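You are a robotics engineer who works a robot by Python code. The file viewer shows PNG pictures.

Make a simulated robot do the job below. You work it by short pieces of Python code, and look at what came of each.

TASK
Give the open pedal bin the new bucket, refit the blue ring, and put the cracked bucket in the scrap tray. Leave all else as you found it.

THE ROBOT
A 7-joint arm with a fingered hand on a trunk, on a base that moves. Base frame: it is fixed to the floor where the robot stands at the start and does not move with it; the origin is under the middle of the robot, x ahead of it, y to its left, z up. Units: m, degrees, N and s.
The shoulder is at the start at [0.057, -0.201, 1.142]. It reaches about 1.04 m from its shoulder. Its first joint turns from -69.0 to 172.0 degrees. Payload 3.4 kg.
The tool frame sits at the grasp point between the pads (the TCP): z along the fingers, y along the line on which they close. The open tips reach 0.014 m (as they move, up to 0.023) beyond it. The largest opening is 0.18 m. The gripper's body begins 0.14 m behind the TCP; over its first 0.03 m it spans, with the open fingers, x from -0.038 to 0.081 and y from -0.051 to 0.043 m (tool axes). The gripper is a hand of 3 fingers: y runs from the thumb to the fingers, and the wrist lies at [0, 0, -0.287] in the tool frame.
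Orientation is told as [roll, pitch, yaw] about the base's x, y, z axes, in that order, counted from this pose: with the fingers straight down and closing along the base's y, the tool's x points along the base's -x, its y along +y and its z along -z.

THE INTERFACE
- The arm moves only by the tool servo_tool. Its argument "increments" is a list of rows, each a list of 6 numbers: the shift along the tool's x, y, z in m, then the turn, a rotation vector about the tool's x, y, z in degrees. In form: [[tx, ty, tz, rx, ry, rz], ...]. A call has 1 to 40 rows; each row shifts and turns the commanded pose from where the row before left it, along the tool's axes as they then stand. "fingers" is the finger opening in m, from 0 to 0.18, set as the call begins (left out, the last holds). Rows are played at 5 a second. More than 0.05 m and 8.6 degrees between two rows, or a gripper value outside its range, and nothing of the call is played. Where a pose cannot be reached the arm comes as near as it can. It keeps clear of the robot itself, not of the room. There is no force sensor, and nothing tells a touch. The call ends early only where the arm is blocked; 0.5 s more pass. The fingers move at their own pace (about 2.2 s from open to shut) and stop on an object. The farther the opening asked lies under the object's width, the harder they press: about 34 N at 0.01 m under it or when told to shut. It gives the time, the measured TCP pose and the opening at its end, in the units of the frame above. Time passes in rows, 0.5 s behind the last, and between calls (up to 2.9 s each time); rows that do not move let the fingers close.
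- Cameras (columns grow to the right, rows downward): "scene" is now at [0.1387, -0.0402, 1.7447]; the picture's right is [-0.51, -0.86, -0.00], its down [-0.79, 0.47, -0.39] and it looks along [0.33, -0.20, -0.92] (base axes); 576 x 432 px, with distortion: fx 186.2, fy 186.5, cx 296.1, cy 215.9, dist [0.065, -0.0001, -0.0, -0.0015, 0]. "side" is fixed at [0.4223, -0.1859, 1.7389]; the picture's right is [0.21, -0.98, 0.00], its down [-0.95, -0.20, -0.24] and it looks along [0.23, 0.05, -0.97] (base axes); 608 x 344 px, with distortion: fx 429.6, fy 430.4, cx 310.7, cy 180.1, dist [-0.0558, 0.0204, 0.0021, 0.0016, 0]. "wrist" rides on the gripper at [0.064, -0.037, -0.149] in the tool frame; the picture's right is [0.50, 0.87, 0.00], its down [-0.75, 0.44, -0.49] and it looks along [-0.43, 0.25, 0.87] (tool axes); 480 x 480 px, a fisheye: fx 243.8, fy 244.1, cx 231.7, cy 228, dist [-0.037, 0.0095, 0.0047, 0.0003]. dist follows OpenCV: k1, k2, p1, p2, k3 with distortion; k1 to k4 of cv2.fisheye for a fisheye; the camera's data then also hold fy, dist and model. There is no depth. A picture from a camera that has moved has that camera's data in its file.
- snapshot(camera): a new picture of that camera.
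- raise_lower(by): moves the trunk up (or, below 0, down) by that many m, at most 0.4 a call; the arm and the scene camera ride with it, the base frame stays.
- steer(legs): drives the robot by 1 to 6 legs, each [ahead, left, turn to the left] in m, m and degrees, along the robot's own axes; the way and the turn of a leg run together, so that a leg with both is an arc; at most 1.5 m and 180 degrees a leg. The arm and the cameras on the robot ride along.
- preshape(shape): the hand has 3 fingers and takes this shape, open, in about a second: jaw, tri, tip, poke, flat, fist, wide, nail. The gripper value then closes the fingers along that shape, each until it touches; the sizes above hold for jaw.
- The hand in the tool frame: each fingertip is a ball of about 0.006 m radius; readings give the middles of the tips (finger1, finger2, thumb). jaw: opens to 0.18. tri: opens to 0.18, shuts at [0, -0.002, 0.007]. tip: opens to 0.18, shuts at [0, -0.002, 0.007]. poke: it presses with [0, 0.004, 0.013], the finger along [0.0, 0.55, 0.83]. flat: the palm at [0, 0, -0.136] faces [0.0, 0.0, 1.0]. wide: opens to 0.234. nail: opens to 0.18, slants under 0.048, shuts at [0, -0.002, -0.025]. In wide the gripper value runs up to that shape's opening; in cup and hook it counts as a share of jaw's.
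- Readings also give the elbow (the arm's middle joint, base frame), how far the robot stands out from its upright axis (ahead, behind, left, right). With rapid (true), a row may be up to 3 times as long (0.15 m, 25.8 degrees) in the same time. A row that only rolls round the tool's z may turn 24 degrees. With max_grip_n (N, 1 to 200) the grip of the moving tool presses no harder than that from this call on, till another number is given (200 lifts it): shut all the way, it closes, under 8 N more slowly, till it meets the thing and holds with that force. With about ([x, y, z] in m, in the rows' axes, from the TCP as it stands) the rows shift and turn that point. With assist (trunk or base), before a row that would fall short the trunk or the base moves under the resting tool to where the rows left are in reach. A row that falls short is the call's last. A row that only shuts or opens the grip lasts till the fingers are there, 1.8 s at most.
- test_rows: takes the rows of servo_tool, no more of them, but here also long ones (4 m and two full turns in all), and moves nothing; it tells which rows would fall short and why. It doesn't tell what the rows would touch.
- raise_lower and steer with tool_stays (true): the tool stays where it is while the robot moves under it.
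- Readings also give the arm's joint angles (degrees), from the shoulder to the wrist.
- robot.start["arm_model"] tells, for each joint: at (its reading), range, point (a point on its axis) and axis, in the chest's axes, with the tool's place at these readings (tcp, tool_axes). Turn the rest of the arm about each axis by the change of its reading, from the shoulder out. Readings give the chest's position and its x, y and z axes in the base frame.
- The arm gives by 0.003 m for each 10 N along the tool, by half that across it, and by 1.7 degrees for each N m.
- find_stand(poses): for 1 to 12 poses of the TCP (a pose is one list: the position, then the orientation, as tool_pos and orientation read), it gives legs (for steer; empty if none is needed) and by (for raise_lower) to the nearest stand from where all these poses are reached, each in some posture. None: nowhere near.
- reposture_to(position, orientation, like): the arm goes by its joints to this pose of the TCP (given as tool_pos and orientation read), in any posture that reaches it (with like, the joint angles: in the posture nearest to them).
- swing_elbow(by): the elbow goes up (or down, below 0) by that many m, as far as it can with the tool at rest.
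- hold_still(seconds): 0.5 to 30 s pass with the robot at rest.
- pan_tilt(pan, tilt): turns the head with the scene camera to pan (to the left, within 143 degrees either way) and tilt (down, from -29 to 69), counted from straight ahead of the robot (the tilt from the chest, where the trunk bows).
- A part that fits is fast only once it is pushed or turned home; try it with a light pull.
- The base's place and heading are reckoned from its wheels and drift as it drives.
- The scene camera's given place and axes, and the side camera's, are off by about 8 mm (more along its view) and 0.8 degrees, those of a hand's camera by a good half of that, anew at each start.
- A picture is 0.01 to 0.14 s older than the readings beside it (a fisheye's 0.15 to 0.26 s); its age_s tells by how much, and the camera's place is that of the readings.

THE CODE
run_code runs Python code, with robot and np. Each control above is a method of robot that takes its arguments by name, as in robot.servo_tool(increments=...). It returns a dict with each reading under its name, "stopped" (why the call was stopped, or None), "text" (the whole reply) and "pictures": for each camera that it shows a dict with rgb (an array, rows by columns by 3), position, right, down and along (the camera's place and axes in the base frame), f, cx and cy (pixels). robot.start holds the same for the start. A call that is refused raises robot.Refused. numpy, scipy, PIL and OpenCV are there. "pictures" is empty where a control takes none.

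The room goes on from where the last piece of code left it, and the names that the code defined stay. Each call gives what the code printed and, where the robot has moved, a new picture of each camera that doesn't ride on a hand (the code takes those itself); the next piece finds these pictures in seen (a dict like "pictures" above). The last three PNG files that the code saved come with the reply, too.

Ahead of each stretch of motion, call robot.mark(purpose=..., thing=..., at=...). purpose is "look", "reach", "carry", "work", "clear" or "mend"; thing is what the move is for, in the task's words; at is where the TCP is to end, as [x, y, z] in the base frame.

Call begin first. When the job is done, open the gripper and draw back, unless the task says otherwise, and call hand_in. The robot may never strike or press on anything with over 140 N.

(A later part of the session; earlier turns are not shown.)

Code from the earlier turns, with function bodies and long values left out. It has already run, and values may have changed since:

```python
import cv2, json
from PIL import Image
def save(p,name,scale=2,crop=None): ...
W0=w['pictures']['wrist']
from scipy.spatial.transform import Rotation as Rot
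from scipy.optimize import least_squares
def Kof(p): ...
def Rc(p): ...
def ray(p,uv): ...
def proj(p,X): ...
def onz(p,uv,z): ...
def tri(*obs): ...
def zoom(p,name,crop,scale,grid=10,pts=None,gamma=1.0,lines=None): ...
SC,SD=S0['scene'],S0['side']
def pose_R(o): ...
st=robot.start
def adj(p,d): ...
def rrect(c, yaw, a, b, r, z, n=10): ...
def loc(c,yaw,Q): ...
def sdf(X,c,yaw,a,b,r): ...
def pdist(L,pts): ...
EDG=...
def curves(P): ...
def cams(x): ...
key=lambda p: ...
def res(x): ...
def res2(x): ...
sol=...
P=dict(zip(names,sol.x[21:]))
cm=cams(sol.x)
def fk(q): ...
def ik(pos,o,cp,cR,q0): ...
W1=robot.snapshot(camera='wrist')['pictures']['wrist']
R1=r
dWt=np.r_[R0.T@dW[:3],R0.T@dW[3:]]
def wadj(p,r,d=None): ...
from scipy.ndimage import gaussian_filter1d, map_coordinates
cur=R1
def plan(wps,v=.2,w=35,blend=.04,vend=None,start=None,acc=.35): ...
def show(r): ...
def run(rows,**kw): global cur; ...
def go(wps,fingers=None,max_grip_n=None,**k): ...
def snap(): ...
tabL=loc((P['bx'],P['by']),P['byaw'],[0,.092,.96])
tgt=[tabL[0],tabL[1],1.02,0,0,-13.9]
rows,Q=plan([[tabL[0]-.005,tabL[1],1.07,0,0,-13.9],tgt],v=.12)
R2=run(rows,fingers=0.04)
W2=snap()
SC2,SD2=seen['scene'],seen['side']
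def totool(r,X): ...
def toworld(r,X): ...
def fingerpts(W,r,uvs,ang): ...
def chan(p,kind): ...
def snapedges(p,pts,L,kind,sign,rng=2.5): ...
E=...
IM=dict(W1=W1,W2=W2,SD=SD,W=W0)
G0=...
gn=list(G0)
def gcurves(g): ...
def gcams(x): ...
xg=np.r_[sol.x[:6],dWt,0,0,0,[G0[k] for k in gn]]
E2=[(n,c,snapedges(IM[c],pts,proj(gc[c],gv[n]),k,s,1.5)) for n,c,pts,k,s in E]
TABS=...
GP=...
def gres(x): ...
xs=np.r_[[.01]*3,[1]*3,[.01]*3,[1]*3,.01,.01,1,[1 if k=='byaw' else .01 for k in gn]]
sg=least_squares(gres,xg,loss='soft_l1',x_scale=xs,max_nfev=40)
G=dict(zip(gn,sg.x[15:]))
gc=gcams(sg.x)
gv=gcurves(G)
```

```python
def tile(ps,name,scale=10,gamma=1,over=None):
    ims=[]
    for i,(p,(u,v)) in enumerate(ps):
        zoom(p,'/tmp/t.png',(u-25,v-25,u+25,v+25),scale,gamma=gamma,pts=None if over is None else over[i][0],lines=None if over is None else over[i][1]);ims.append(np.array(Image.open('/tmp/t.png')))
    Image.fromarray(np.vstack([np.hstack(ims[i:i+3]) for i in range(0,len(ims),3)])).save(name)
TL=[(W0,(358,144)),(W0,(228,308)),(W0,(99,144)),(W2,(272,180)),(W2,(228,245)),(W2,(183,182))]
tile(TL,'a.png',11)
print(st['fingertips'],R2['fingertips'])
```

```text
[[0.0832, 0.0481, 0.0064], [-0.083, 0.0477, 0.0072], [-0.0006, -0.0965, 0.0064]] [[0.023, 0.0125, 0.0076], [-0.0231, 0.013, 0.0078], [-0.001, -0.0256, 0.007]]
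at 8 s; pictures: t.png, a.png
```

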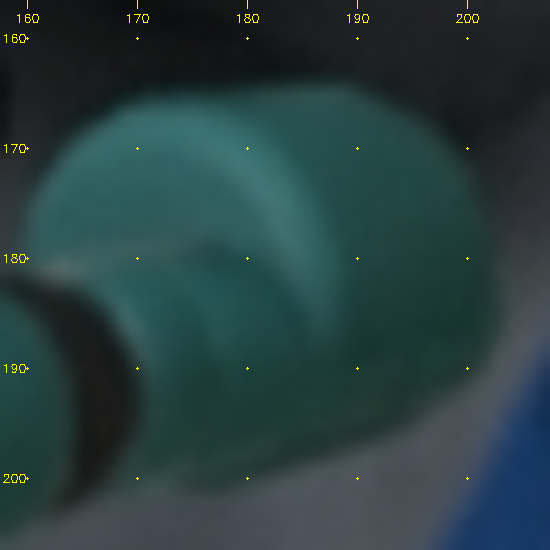

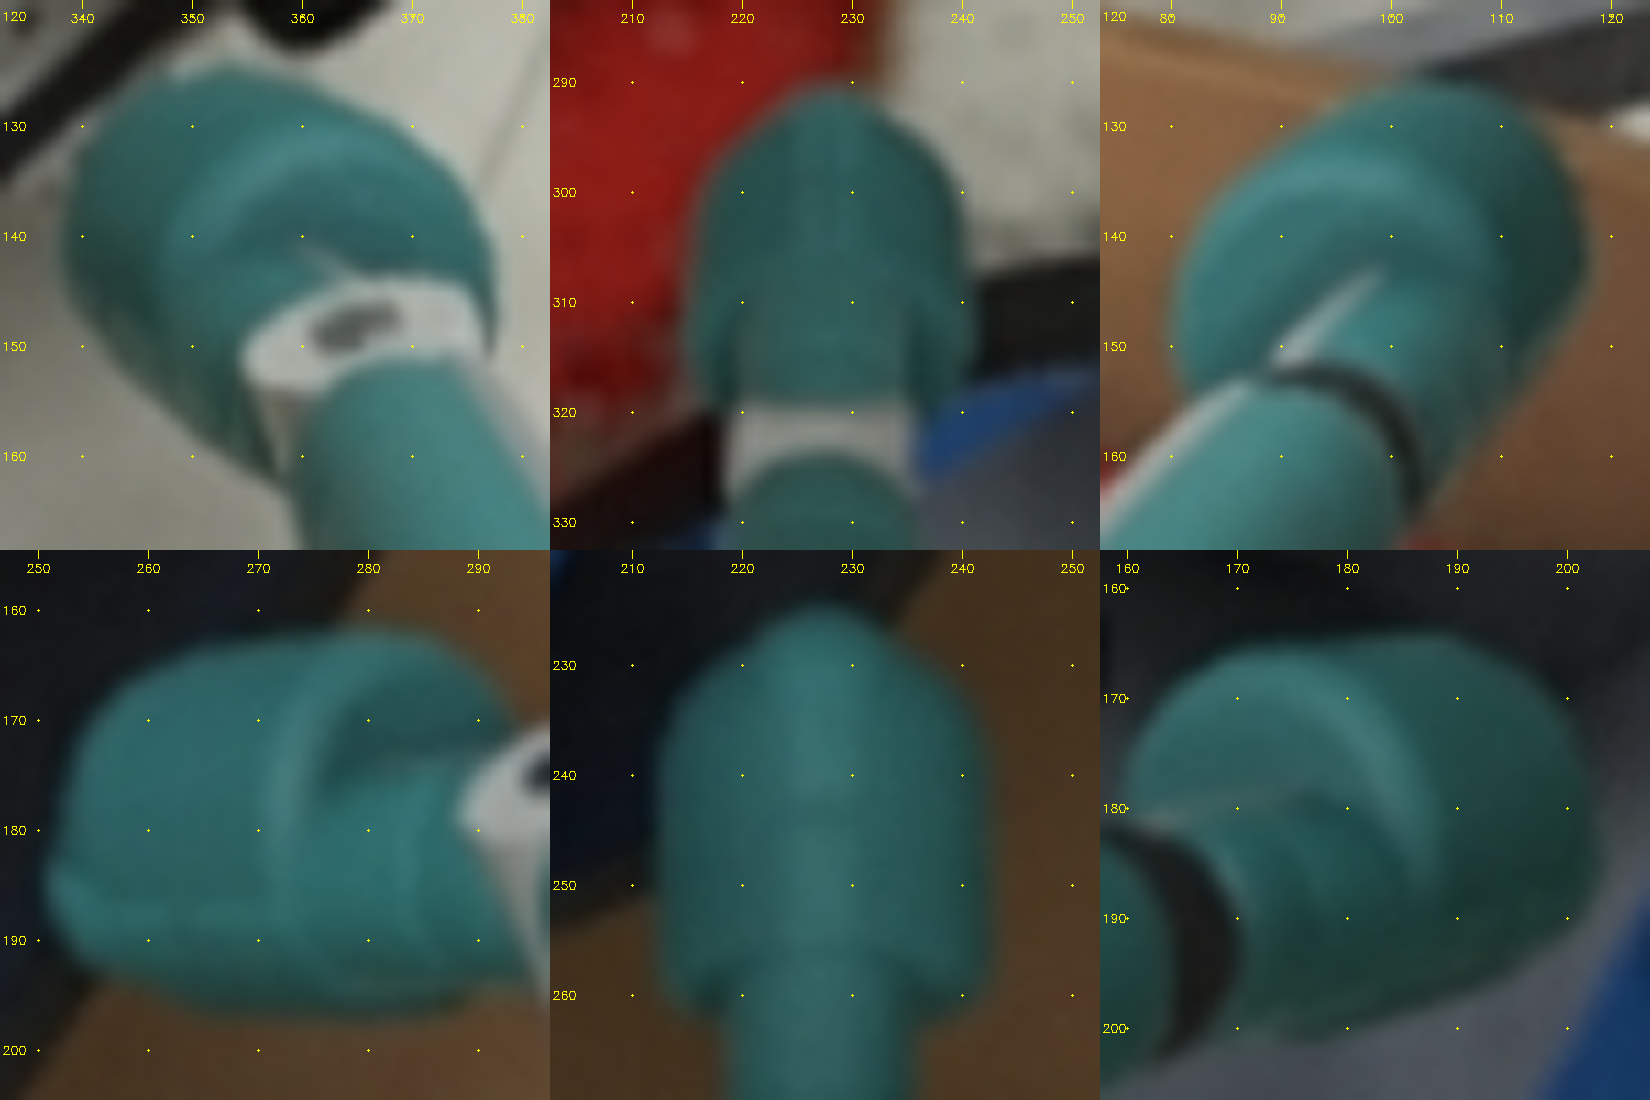

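```python
TIPO=[(0,(346.7,141.5)),(1,(228,296.7)),(2,(109.7,141.5))];TIPC=[(0,(259.2,184.5)),(1,(227.5,232.3)),(2,(194.8,184.5))]
def gres2(x):
    r=list(gres(x)[:-4])
    w1,w2=wadj(W1,R1,x[6:12]),wadj(W2,R2,x[6:12])
    for i,uv in TIPO: r+=list((proj(w1,toworld(R1,R1['fingertips'][i]))-uv)/.7)
    for i,uv in TIPC: r+=list((proj(w2,toworld(R2,R2['fingertips'][i]))-uv)/.7)
    return np.array(r)
sg=least_squares(gres2,sg.x,loss='soft_l1',x_scale=xs,max_nfev=40)
G=dict(zip(gn,sg.x[15:]));print(sg.cost,len(sg.fun),sg.x[:15].reshape(-1,3),sg.fun[-12:]*.7);print({k:round(float(v),4) for k,v in G.items()})
gc=gcams(sg.x);gv=gcurves(G)
for k,o in GP.items():
    X,rr=tri(*[(gc[a],uv) for a,uv in o]);print(k,X,np.abs(rr).max())
for W,r in((W0,st),(W1,R1),(W2,R2)):
    print(totool(r,W['position']),np.array(W['along'])@pose_R(r['orientation']),np.array(W['right'])@pose_R(r['orientation']))
print(totool(R2,loc((G['cx'],G['cy']),G['byaw'],[0,.088,G['Ztab']])))
```

```text
87.94527785381496 313 [[-0.0112 -0.0084 -0.0088]
 [-0.0363  0.2324 -0.3185]
 [-0.0005  0.0048 -0.0051]
 [-0.1203 -0.2102  0.318 ]
 [ 0.      0.0051  0.0639]] [-4.7902 -1.061  -1.5638 -1.2815 -2.005   2.5752  0.0669 -0.3263  0.245
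  0.9739  0.7123  2.6331]
{'bx': 0.5892, 'by': -0.0349, 'byaw': -13.8166, 'A': 0.1001, 'B': 0.1203, 'R': 0.0513, 'Zb': 0.9746, 'cx': 0.5891, 'cy': -0.0348, 'ra': 0.0934, 'rb': 0.0951, 'rr': 0.0375, 'Zr': 0.9547, 'ia': 0.0821, 'ib': 0.0845, 'ir': 0.0259, 'Zi': 0.937, 'Ztab': 0.9725, 'tl': 0.0193, 'ty0': 0.0841, 'ty1': 0.0913}
pedL [0.4848 0.0619 0.7573] 0.7
pedR [ 0.4508 -0.0737  0.7578] 0.8
crack [ 0.6683 -0.0736  0.9041] 0.2
crack2 [ 0.6708 -0.0502  0.8833] 0.2
tNL [0.3072 0.5994 0.7271] 0.6
tFL [0.9573 0.7238 0.7004] 0.8
tNR [ 0.4893 -0.5621  0.7359] 1.4
rib1 [0.6403 0.3147 0.9408] 0.5
rib2 [0.5489 0.314  0.9428] 2.6
oribF [0.5701 0.0867 0.9465] 0.4
oribB [0.6599 0.0629 0.9503] 0.9
[ 0.0626 -0.0367 -0.1496] [-0.4253  0.2464  0.8709] [ 0.4998  0.8661 -0.001 ]
[ 0.0637 -0.0344 -0.1494] [-0.4272  0.2453  0.8703] [0.4995 0.8664 0.0009]
[ 0.063  -0.0374 -0.1492] [-0.4244  0.2466  0.8711] [ 0.5016  0.8652 -0.0004]
[ 0.003 -0.007  0.048]
at 8 s; pictures: none, as the robot has not moved
```

```python
MOUNT=np.array([.0638,-.0368,-.149])
WT=dict(W0);WT['position']=MOUNT;WT['right']=np.array([.5,.866,0]);WT['along']=np.array([-.4256,.2457,.871]);WT['down']=np.cross(WT['along'],WT['right'])
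def tipsnom(r):
    t=np.array(r['fingertips']);rad=np.hypot(t[:,0],t[:,1]).mean();z=t[:,2].mean()
    return np.array([[.866*rad,.5*rad,z],[-.866*rad,.5*rad,z],[0,-rad,z]])
def gcams3(x):
    c=gcams(x);e=x[-18:].reshape(3,6)
    for k,d in zip(('W','W1','W2'),e): c[k]=adj(c[k],d)
    return c
def gres3(x):
    c=gcams3(x);g=dict(zip(gn,x[15:]));v=gcurves(g)
    r=list(x[:3]/.007)+list(x[3:6]/.55)+list(x[6:9]/.003)+list(x[9:12]/.3)+list(x[12:14]/.004)+[x[14]/.3]
    r+=list((x[-18:].reshape(3,6)/[.001,.001,.0007,.1,.1,.1]).ravel())
    for n,k,pts in E2: r+=list(pdist(proj(c[k],v[n]),pts)/.7)
    for k,(sx,sy,t),uv in TABS: r+=list((proj(c[k],loc((g['cx'],g['cy']),g['byaw'],[sx*g['tl'],sy*g[t],g['Ztab']]))-uv)/.8)
    zz={}
    for k,o in GP.items():
        X,_=tri(*[(c[a],uv) for a,uv in o]);zz[k]=X[2]
        for a,uv in o: r+=list((proj(c[a],X)-uv)/.8)
    r+=[(zz['tNL']-zz['tNR'])/.005,(zz['tNL']-zz['tFL'])/.007]
    w=adj(WT,x[6:12]);t1,t2=tipsnom(R1),tipsnom(R2)
    for i,uv in TIPO: r+=list((proj(w,t1[i])-uv)/.7)
    for i,uv in TIPC: r+=list((proj(w,t2[i])-uv)/.7)
    return np.array(r)
s3=least_squares(gres3,np.r_[sg.x,np.zeros(18)],loss='soft_l1',f_scale=2,x_scale=np.r_[xs,[.01,.01,.01,1,1,1]*3],max_nfev=40)
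G=dict(zip(gn,s3.x[15:]));print(s3.cost,len(s3.fun),s3.x[:15].reshape(-1,3),s3.x[-18:].reshape(3,6),s3.fun[-12:]*.7);print({k:round(float(v),4) for k,v in G.items()})
gc=gcams3(s3.x);gv=gcurves(G);dWt=s3.x[6:12].copy();WTc=adj(WT,dWt)
for k,o in GP.items():
    X,rr=tri(*[(gc[a],uv) for a,uv in o]);print(k,X,np.abs(rr).max())
def toolfromcam(w):
    R=Rc(w).T@Rc(WTc);return w['position']-R@WTc['position'],R
def ori(R): return Rot.from_matrix(R@np.diag([-1,1,-1.])).as_euler('xyz',degrees=True)
p2,Rr2=toolfromcam(gc['W2']);print(p2,ori(Rr2),R2['tool_pos'])
print((loc((G['cx'],G['cy']),G['byaw'],[0,.088,G['Ztab']])-p2)@Rr2)
```

```text
46.97801353816643 333 [[-0.0052 -0.0052 -0.0031]
 [-0.4401  0.3861  0.0513]
 [-0.0015  0.0049 -0.0026]
 [-0.1876 -0.6323 -0.1334]
 [-0.0027  0.0007 -0.0951]] [[-0.0002  0.      0.0001 -0.0227 -0.0106 -0.0061]
 [-0.0002 -0.001  -0.0004  0.0353  0.0088 -0.1226]
 [ 0.0005  0.0011  0.0003 -0.0064 -0.0207  0.1323]] [-0.2386  0.2384  0.0027  0.4708  0.0189  0.6222  0.5057 -0.4987 -0.1015
  0.0854 -0.1518 -0.5378]
{'bx': 0.5938, 'by': -0.0346, 'byaw': -13.2929, 'A': 0.1013, 'B': 0.1214, 'R': 0.0519, 'Zb': 0.971, 'cx': 0.5937, 'cy': -0.0345, 'ra': 0.0944, 'rb': 0.0959, 'rr': 0.038, 'Zr': 0.951, 'ia': 0.083, 'ib': 0.0853, 'ir': 0.0264, 'Zi': 0.933, 'Ztab': 0.9685, 'tl': 0.0197, 'ty0': 0.0848, 'ty1': 0.0922}
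pedL [0.4878 0.0627 0.7485] 0.3
pedR [ 0.4543 -0.0746  0.7463] 0.1
crack [ 0.6743 -0.0733  0.8992] 0.2
crack2 [ 0.6768 -0.0497  0.8779] 0.2
tNL [0.305  0.603  0.7196] 0.4
tFL [0.9457 0.7092 0.7149] 0.3
tNR [ 0.4971 -0.5751  0.7206] 0.7
rib1 [0.641  0.3148 0.9405] 0.3
rib2 [0.5499 0.3142 0.9412] 2.1
oribF [0.5732 0.0876 0.9434] 0.2
oribB [0.665  0.0649 0.9449] 0.7
[0.6156 0.0575 1.021 ] [ -0.1978  -0.1819 -13.7607] [0.6146, 0.0569, 1.0205]
[ 0.0003 -0.0064  0.0525]
at 8 s; pictures: none, as the robot has not moved
```

```python
cmd=np.r_[p2,ori(Rr2)]   # my own track of the commanded pose
LOG=[]
def go(wps,fingers=None,max_grip_n=None,pre=0,post=0,test=True,**k):
    global cmd
    rows,Q=plan(wps,start=list(cmd),**k);kw={}
    rows=[[0.]*6]*pre+rows+[[0.]*6]*post
    if fingers is not None: kw['fingers']=fingers
    if max_grip_n is not None: kw['max_grip_n']=max_grip_n
    if test and len(rows)<=40:
        t=robot.test_rows(increments=rows)['text']
        if not t.startswith('every row'): print(t);raise RuntimeError('reach')
    r=run(rows,**kw)
    if r['stopped']: cmd=np.r_[r['tool_pos'],r['orientation']]
    else: cmd=np.array(wps[-1],float)
    e=np.r_[r['tool_pos'],r['orientation']]-cmd;LOG.append((cmd.copy(),e));print(len(rows),'rows; read - cmd',e)
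    return r
def grip(f,n=None):
    global cur
    kw={} if n is None else {'max_grip_n':n}
    cur=robot.servo_tool(increments=[[0.]*6],fingers=f,**kw);show(cur);print('read - cmd',np.r_[cur['tool_pos'],cur['orientation']]-cmd);return cur
def wcam(W,pose):
    R=pose_R(pose[3:]);q=dict(W);q['position']=np.array(pose[:3])+R@WTc['position']
    for k in('right','down','along'): q[k]=R@WTc[k]
    return q
BY=G['byaw'];BC=(G['cx'],G['cy'])
gp=loc(BC,BY,[0,.0885+.0037,G['Ztab']-.0015]);GRING=np.r_[gp,0,0,BY];print(GRING)
robot.mark(purpose='reach',thing='blue ring',at=[float(x) for x in gp])
R3=go([GRING],fingers=0.024,v=.06)
W3=snap();c3=wcam(W3,cmd)
def tabs(c,y,z0,z1):
    return [loc(c,y,[[-G['tl'],s*G['ty0'],z1],[G['tl'],s*G['ty0'],z1],[G['tl'],s*G['ty1'],z1],[-G['tl'],s*G['ty1'],z1],[-G['tl'],s*G['ty0'],z1]]) for s in(1,-1)]
zoom(W3,'a.png',(130,110,330,310),6,gamma=.6,grid=0,lines=[proj(c3,v) for v in list(gv.values())+tabs(BC,BY,G['Zr'],G['Ztab'])])
zoom(W3,'b.png',(0,0,480,480),2,gamma=.6,grid=0)
```

```text
[  0.6149   0.0553   0.967    0.       0.     -13.2929]
{'stopped': None, 't': 9.8, 'tool_pos': [0.6156, 0.0549, 0.968], 'orientation': [0.3, 0.1, -13.4], 'width': 0.0238, 'fingertips': [[0.0163, 0.0087, 0.0077], [-0.016, 0.0096, 0.0071], [-0.0005, -0.0198, 0.0078]], 'joint angles': [78.8, 51.1, -80.0, 105.3, -97.2, 92.5, 156.9], 'elbow': [0.429, -0.2467, 1.2463]}
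6 rows; read - cmd [ 0.0007 -0.0004  0.001   0.3     0.1    -0.1071]
at 10 s; pictures: scene, side, a.png, b.png
```

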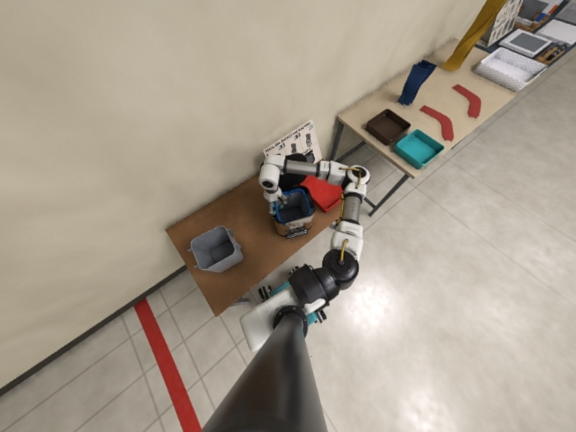

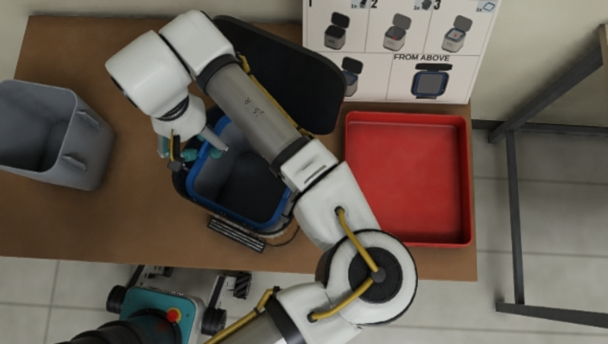

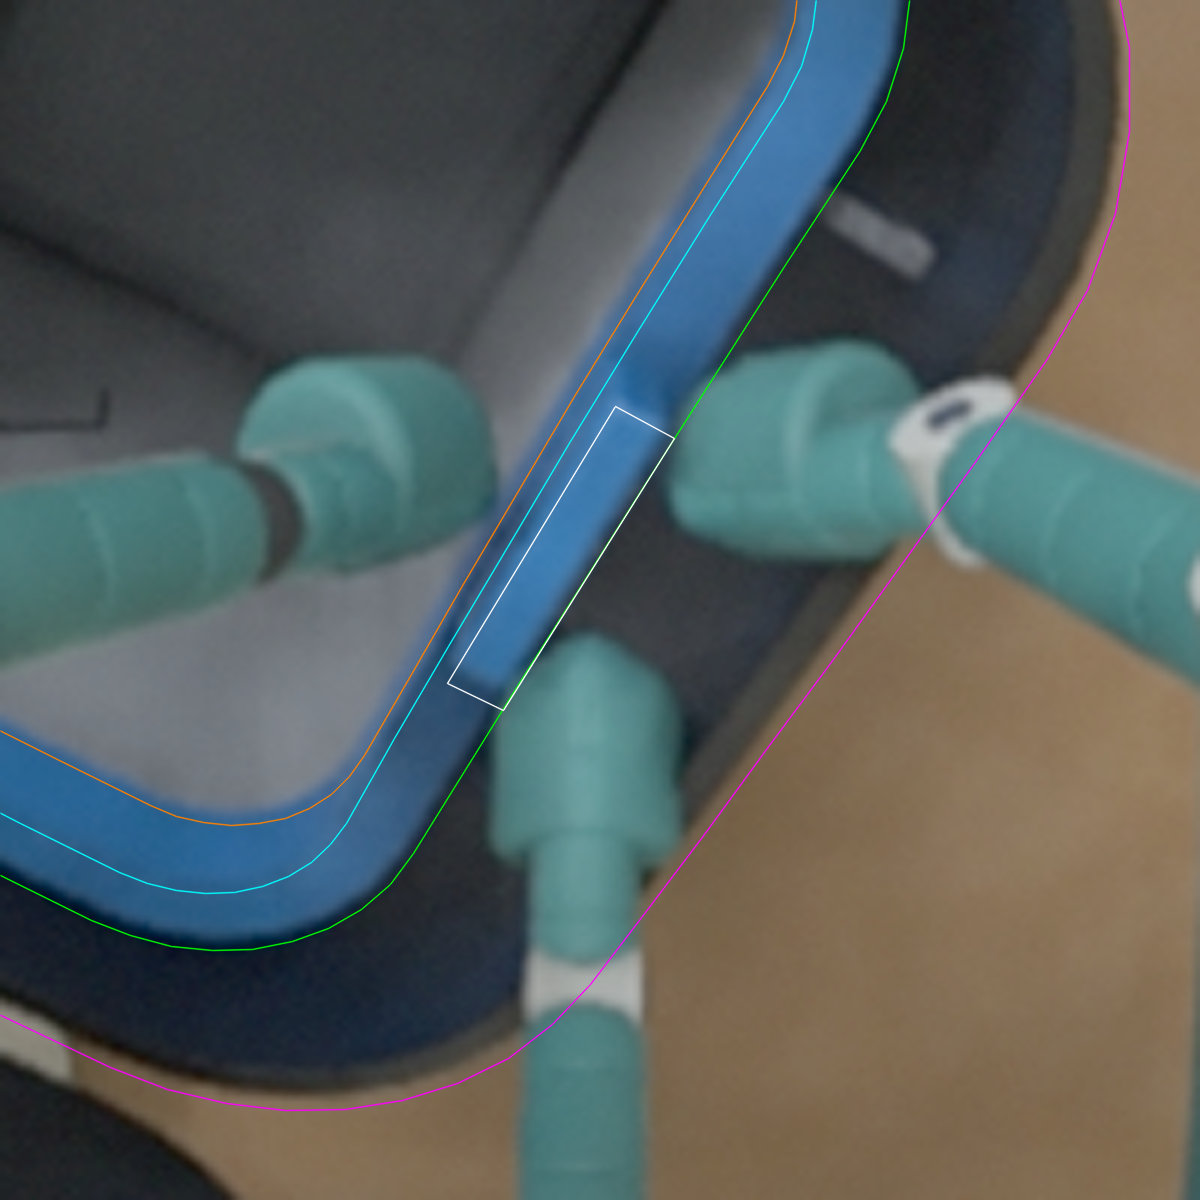

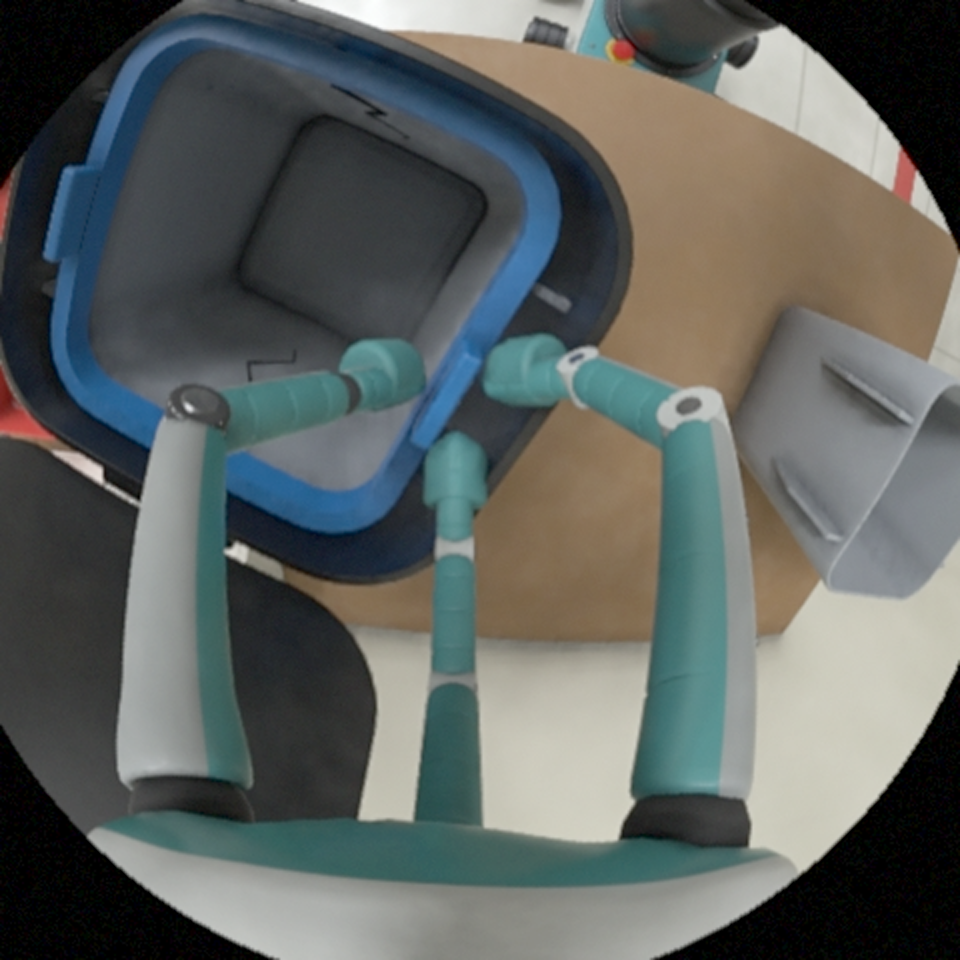

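```python
def apply(T,X): return np.array(X)@Rot.from_euler('xyz',T[3:],degrees=True).as_matrix().T+T[:3]
def dense(L,step=.006):
    s=np.r_[0,np.cumsum(np.linalg.norm(np.diff(L,axis=0),axis=1))];t=np.arange(0,s[-1],step)
    return np.array([np.interp(t,s,L[:,j]) for j in range(3)]).T
def handmask(p):
    im=cv2.GaussianBlur(p['rgb'],(0,0),1).astype(float);R_,G_,B_=im[...,0],im[...,1],im[...,2]
    m=((G_>R_*1.25)&(G_>B_*.9)&(G_>30)).astype(np.uint8)
    yy,xx=np.mgrid[:480,:480];m|=(np.hypot(xx-232,yy-228)>268).astype(np.uint8)
    return cv2.dilate(m,np.ones((9,9),np.uint8))>0
def edgesearch(p,g,X,T,cam,sign,rng,thr,mask):
    Xw=apply(T,X);uv=proj(cam,Xw);tt=np.roll(uv,-1,0)-np.roll(uv,1,0);tt/=np.linalg.norm(tt,axis=1)[:,None]
    n=np.c_[tt[:,1],-tt[:,0]]
    if ((uv-uv.mean(0))*n).sum()<0:n=-n
    s=np.arange(-rng-1,rng+1.01,.2);H,Wd=g.shape;out=[]
    for i,(q,nn,t) in enumerate(zip(uv,n,tt)):
        if not(4<q[0]<Wd-5 and 4<q[1]<H-5) or (mask is not None and mask[int(q[1]),int(q[0])]):continue
        pr=np.mean([map_coordinates(g,[q[1]+nn[1]*s+k*t[1],q[0]+nn[0]*s+k*t[0]],order=3,prefilter=False,mode='nearest') for k in(-1,0,1)],0)
        d=np.gradient(pr)/.2;d=d*sign if sign else np.abs(d)
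        j=5+d[5:-5].argmax()
        if d[j]>thr and 5<j<len(s)-6: out.append((i,q+nn*s[j],nn))
    return out
RO=dense(rrect((0,0),0,G['ra'],G['rb'],G['rr'],0));RT=dense(rrect((0,0),0,G['ia'],G['ib'],G['ir'],0));RI=RT+[0,0,G['Zi']-G['Zr']]
def fitring(p,cam,T0,free=(0,1,2,3,4,5),rngs=(5,3,2),name=None):
    """ring frame: origin in the middle of its top face"""
    g=chan(p,'blue');mask=handmask(p) if p['model']=='fisheye' else None;T=np.array(T0,float);free=list(free)
    for rng in rngs:
        cl=(cam['position']-T[:3])@Rot.from_euler('xyz',T[3:],degrees=True).as_matrix()
        def facing(X):
            t=np.roll(X,-1,0)-np.roll(X,1,0);n=np.c_[t[:,1],-t[:,0],0*t[:,0]];n/=np.linalg.norm(n,axis=1)[:,None]
            v=cl-X;return (n*v).sum(1)/np.linalg.norm(v,axis=1)
        notab=lambda X:~((np.abs(X[:,0])<.04)&(np.abs(X[:,1])>.07))
        obs=[]
        for X,sg_,ok in((RO,-1,(facing(RO)<0.0)&notab(RO)),(RI,1,(facing(RI)<-.05)),(RT,1,(facing(RT)>.03)&notab(RT))):
            obs+=[(X[i],q,n) for i,q,n in edgesearch(p,g,X,T,cam,sg_,rng,3,mask) if ok[i]]
        X=np.array([o[0] for o in obs]);q=np.array([o[1] for o in obs]);n=np.array([o[2] for o in obs])
        def f(y):
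            U=T.copy();U[free]=y;return ((proj(cam,apply(U,X))-q)*n).sum(1)
        s=least_squares(f,T[free],loss='cauchy',f_scale=.5,x_scale=np.array([.01,.01,.01,1,1,1])[free]);T[free]=s.x
    print('ring',T,'n',len(q),'med',np.median(np.abs(s.fun)).round(2))
    if name: zoom(p,name,(0,0,p['rgb'].shape[1],p['rgb'].shape[0]),3,grid=0,gamma=.7,pts=q,lines=[proj(cam,apply(T,np.vstack([Y,Y[:1]]))) for Y in(RO,RI)])
    return T
TR0=np.array([BC[0],BC[1],G['Zr'],0,0,BY])
T=fitring(W2,gc['W2'],TR0)
T=fitring(W3,c3,TR0,name='a.png');T=fitring(W3,c3,TR0,free=(0,1,2,5))
W3b=snap();T=fitring(W3b,c3,TR0,free=(0,1,2,5));print(W3['age_s'],W3b['age_s'])
print(toolfromcam(wadj(W3b,R3))[0],ori(toolfromcam(wadj(W3b,R3))[1]))
```

```text
ring [  0.5937  -0.0345   0.9507  -0.1065  -0.0786 -13.3527] n 151 med 0.21
ring [  0.5933  -0.0354   0.9483  -0.0708  -0.1332 -13.166 ] n 154 med 0.21
ring [  0.5934  -0.0355   0.9484   0.       0.     -13.1451] n 154 med 0.21
ring [  0.5934  -0.0355   0.9484   0.       0.     -13.1139] n 151 med 0.21
0.197 0.197
[0.6164 0.0528 0.9659] [  0.2267  -0.044  -13.4705]
at 10 s; pictures: a.png
```

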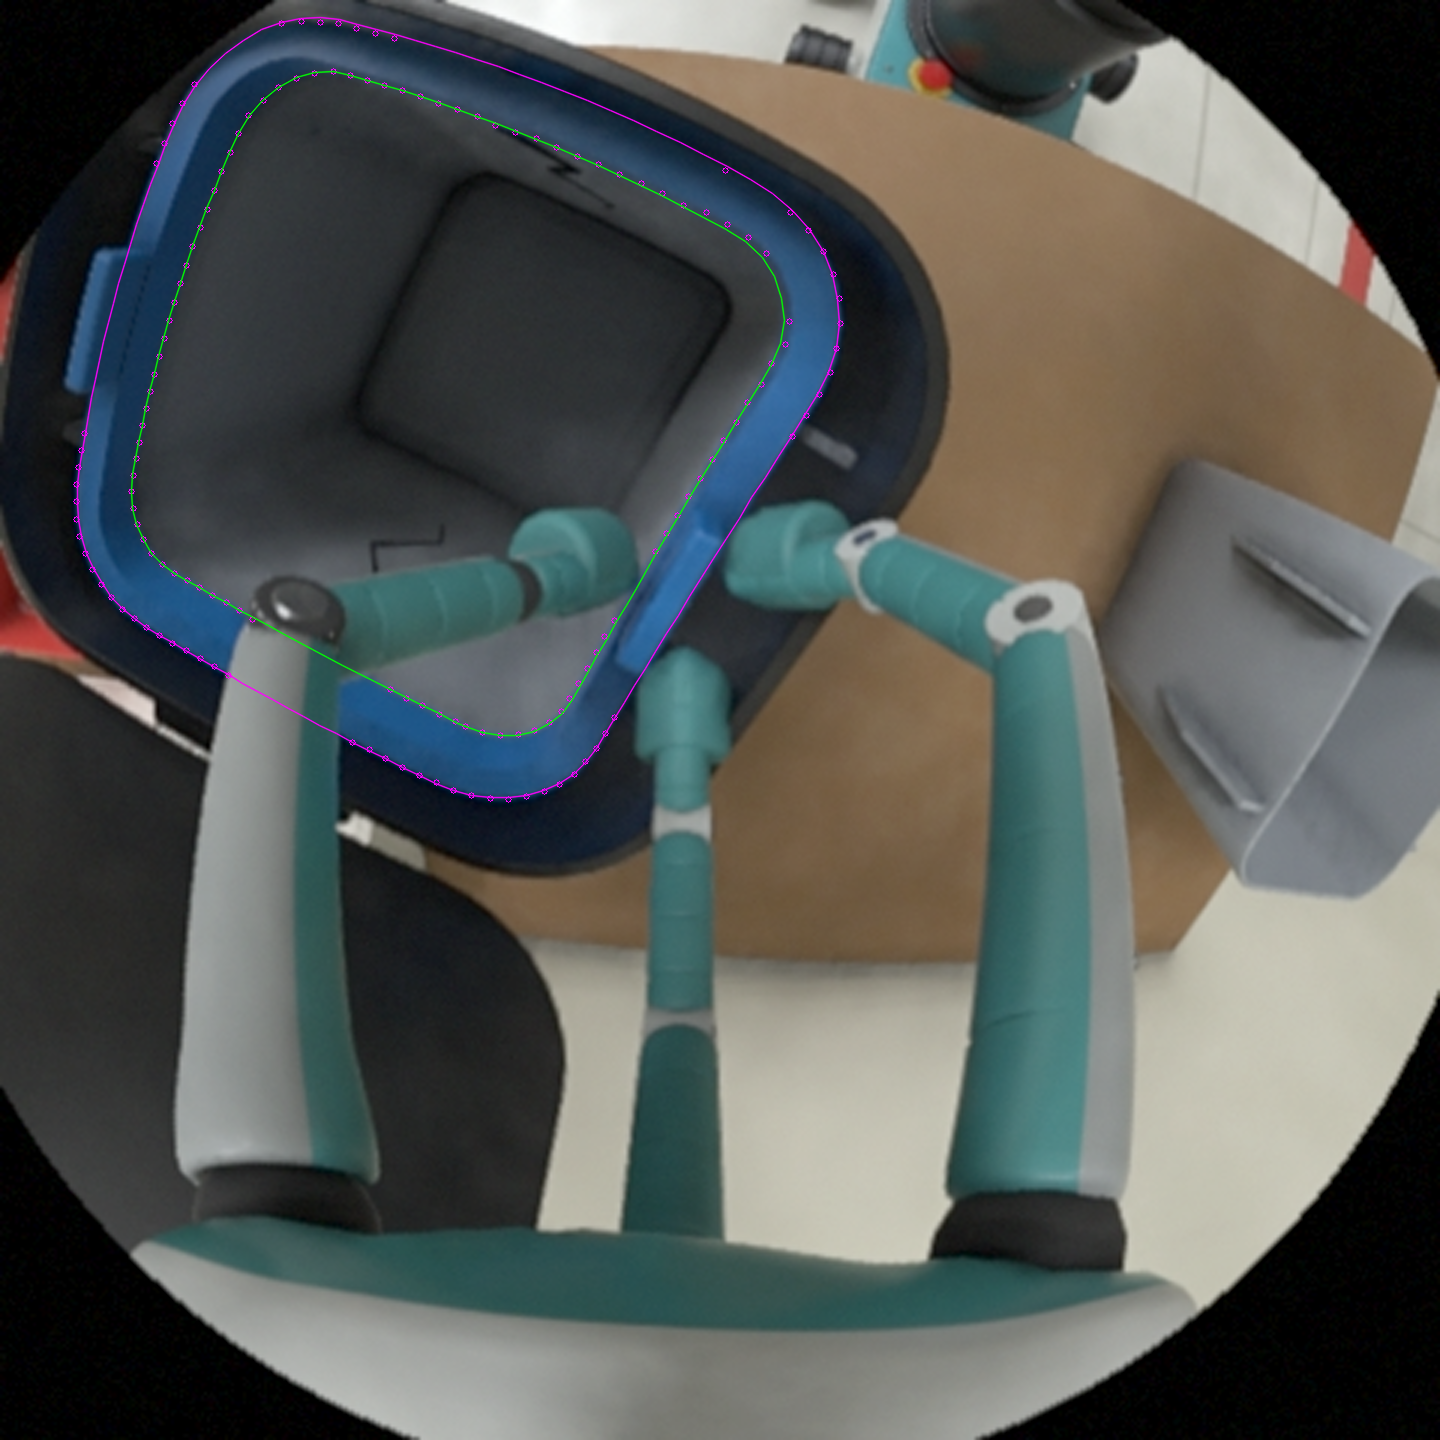

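```python
GRING=cmd+np.r_[loc((0,0),BY,[0,-.0013,-.002]),0,0,0]
go([GRING],v=.02,test=False)
R4=grip(0.0)
W4=snap();TRa=fitring(W4,wcam(W4,cmd),T)
if R4['width']>0.004:
    up=GRING+[0,0,.045,0,0,0]
    robot.mark(purpose='work',thing='blue ring',at=[float(x) for x in up[:3]])
    R5=go([up],v=.03)
    W5=snap();zoom(W5,'b.png',(0,0,480,480),3,gamma=.6,grid=0)
zoom(W4,'a.png',(130,110,330,310),5,gamma=.6,grid=0)
```

```text
{'stopped': None, 't': 10.3, 'tool_pos': [0.616, 0.0543, 0.9656], 'orientation': [0.3, 0.2, -13.5], 'width': 0.0238, 'fingertips': [[0.0163, 0.0087, 0.0077], [-0.016, 0.0096, 0.0071], [-0.0005, -0.0198, 0.0078]], 'joint angles': [78.6, 51.2, -80.0, 105.3, -97.4, 92.3, 156.9], 'elbow': [0.4293, -0.2453, 1.2424]}
1 rows; read - cmd [ 0.0014  0.0003  0.0006  0.3     0.2    -0.2071]
{'stopped': None, 't': 11.6, 'tool_pos': [0.6161, 0.0543, 0.9657], 'orientation': [0.3, 0.1, -13.5], 'width': 0.0074, 'fingertips': [[0.0106, 0.0057, 0.0069], [-0.0055, 0.0051, 0.0084], [-0.0002, -0.0127, 0.0081]], 'joint angles': [78.6, 51.2, -80.0, 105.3, -97.4, 92.3, 156.9], 'elbow': [0.4293, -0.2453, 1.2424]}
read - cmd [ 0.0015  0.0003  0.0007  0.3     0.1    -0.2071]
ring [  0.5925  -0.0362   0.9503  -0.1871  -0.0985 -12.9864] n 142 med 0.2
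{'stopped': None, 't': 13.7, 'tool_pos': [0.6146, 0.0541, 1.0112], 'orientation': [0.4, 0.1, -13.5], 'width': 0.0094, 'fingertips': [[0.0054, 0.0048, 0.0049], [-0.0023, 0.0061, 0.0062], [-0.0001, -0.0082, 0.0051]], 'joint angles': [82.1, 51.1, -77.6, 105.7, -94.0, 96.6, 157.3], 'elbow': [0.4278, -0.2455, 1.2617]}
8 rows; read - cmd [ 0.      0.0001  0.0012  0.4     0.1    -0.2071]
at 14 s; pictures: scene, side, b.png, a.png
```

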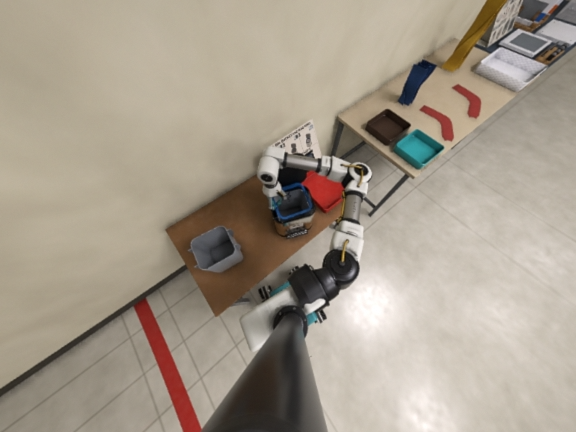

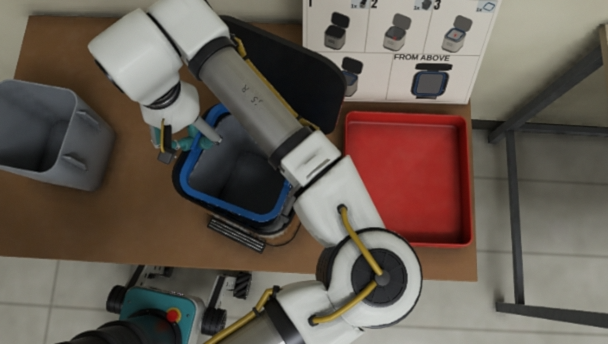

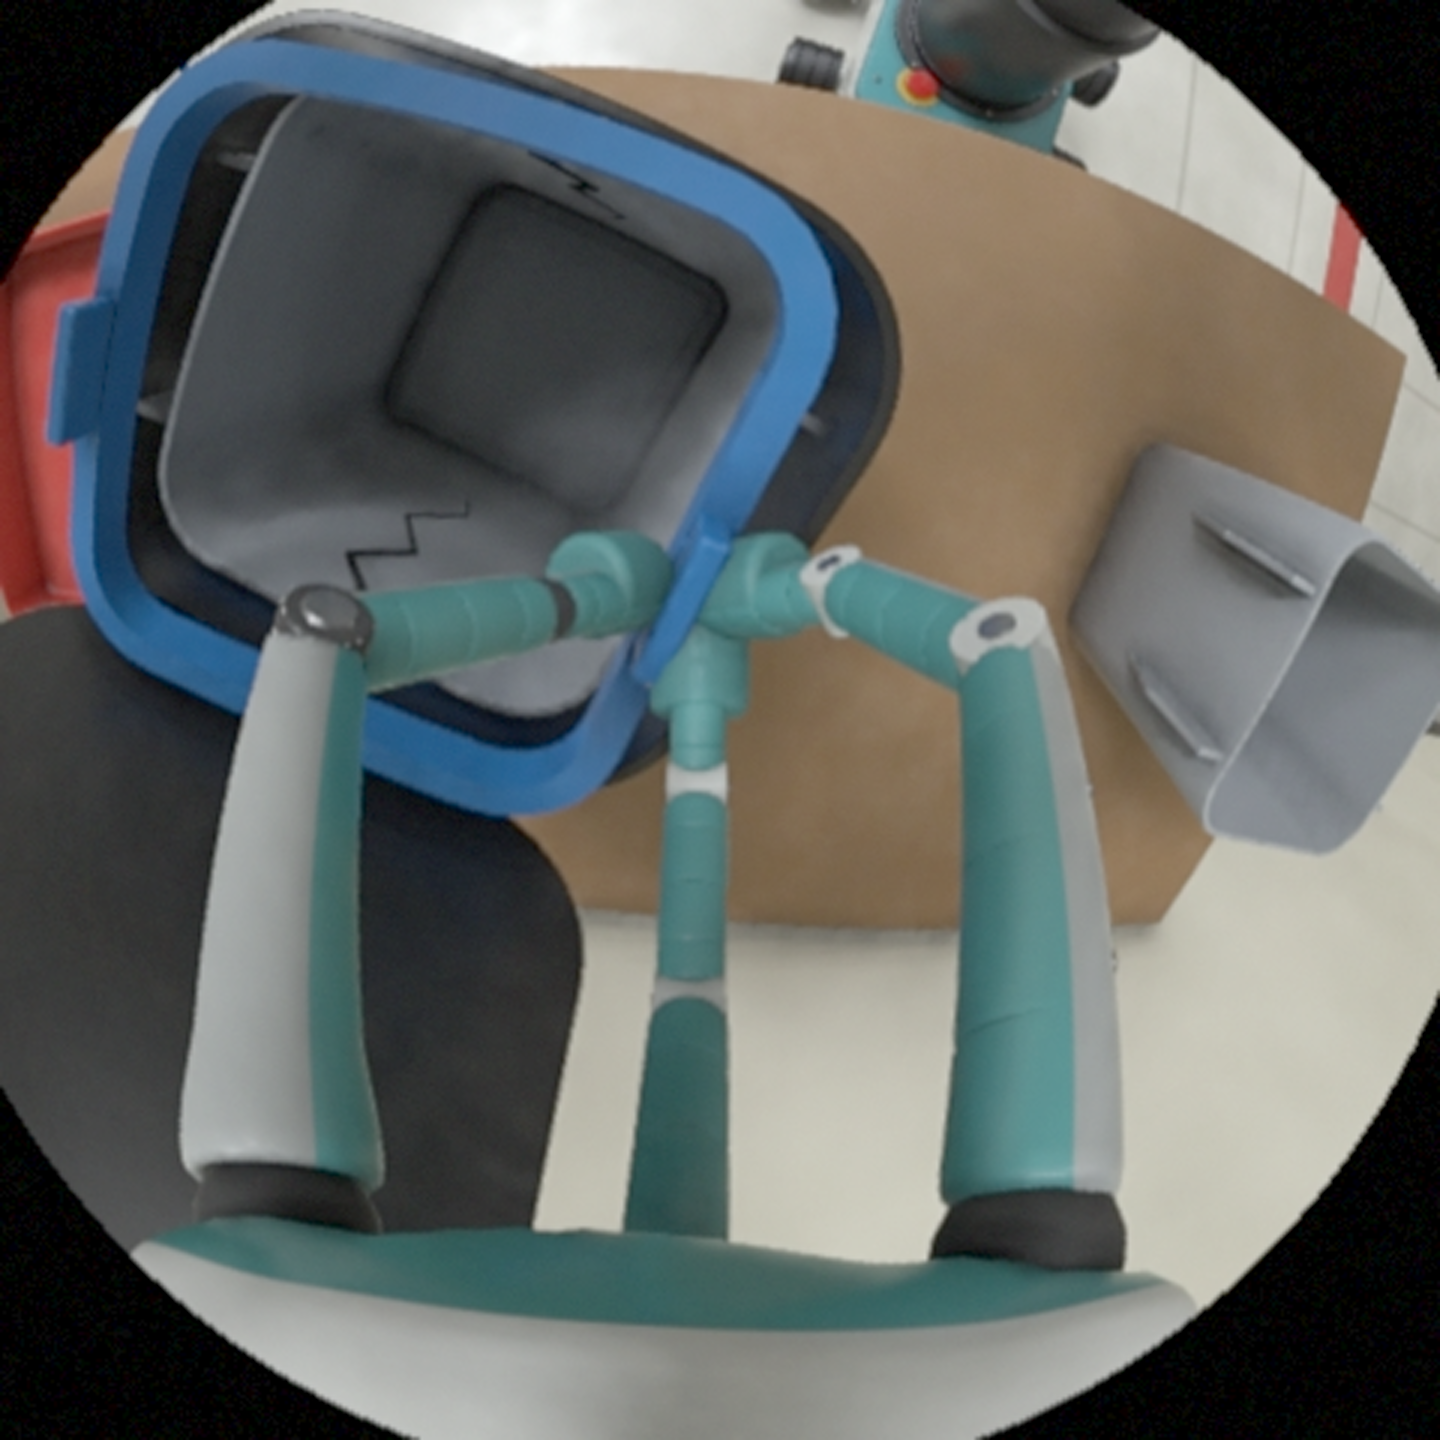

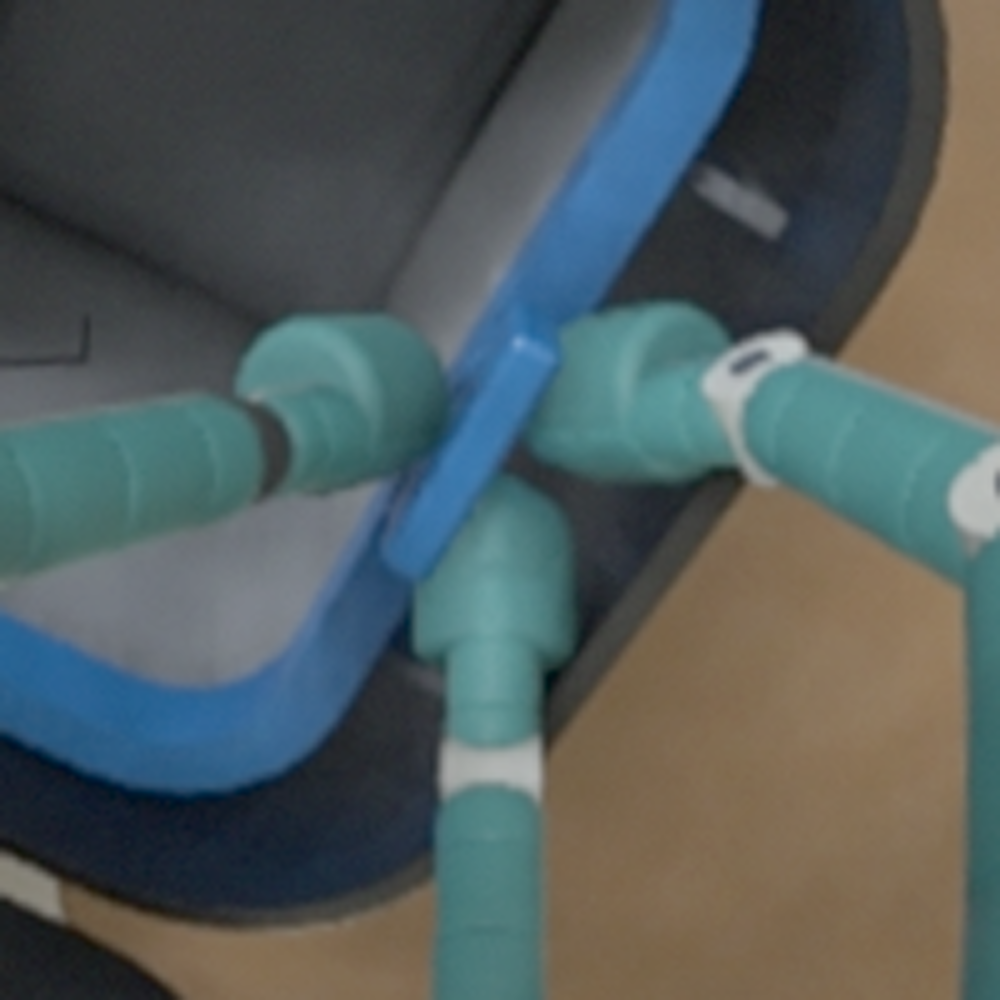

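```python
c5=wcam(W5,cmd)
T5=fitring(W5,c5,TRa+[0,0,.042,2,0,0],rngs=(9,6,4,3,2),name='a.png')
def rel(T,pose):
    R=pose_R(pose[3:]);return R.T@(T[:3]-pose[:3]),R.T@Rot.from_euler('xyz',T[3:],degrees=True).as_matrix()
print(rel(TRa,GRING)[0],rel(T5,cmd)[0])
print('left tab top',totool({'tool_pos':cmd[:3],'orientation':cmd[3:]},apply(T5,[0,.0885,.0175])))
zoom(W5,'b.png',(280,100,480,320),5,gamma=.8)
zoom(W3,'c.png',(280,100,480,320),5,gamma=.8)
```

```text
ring [ 0.5991 -0.0354  0.9992 -1.6949  1.5573 -8.6253] n 163 med 0.29
[ 0.0007 -0.0929  0.0147] [-0.0055 -0.0906  0.0108]
left tab top [ 0.0014 -0.0019 -0.0041]
at 14 s; pictures: a.png, b.png, c.png
```

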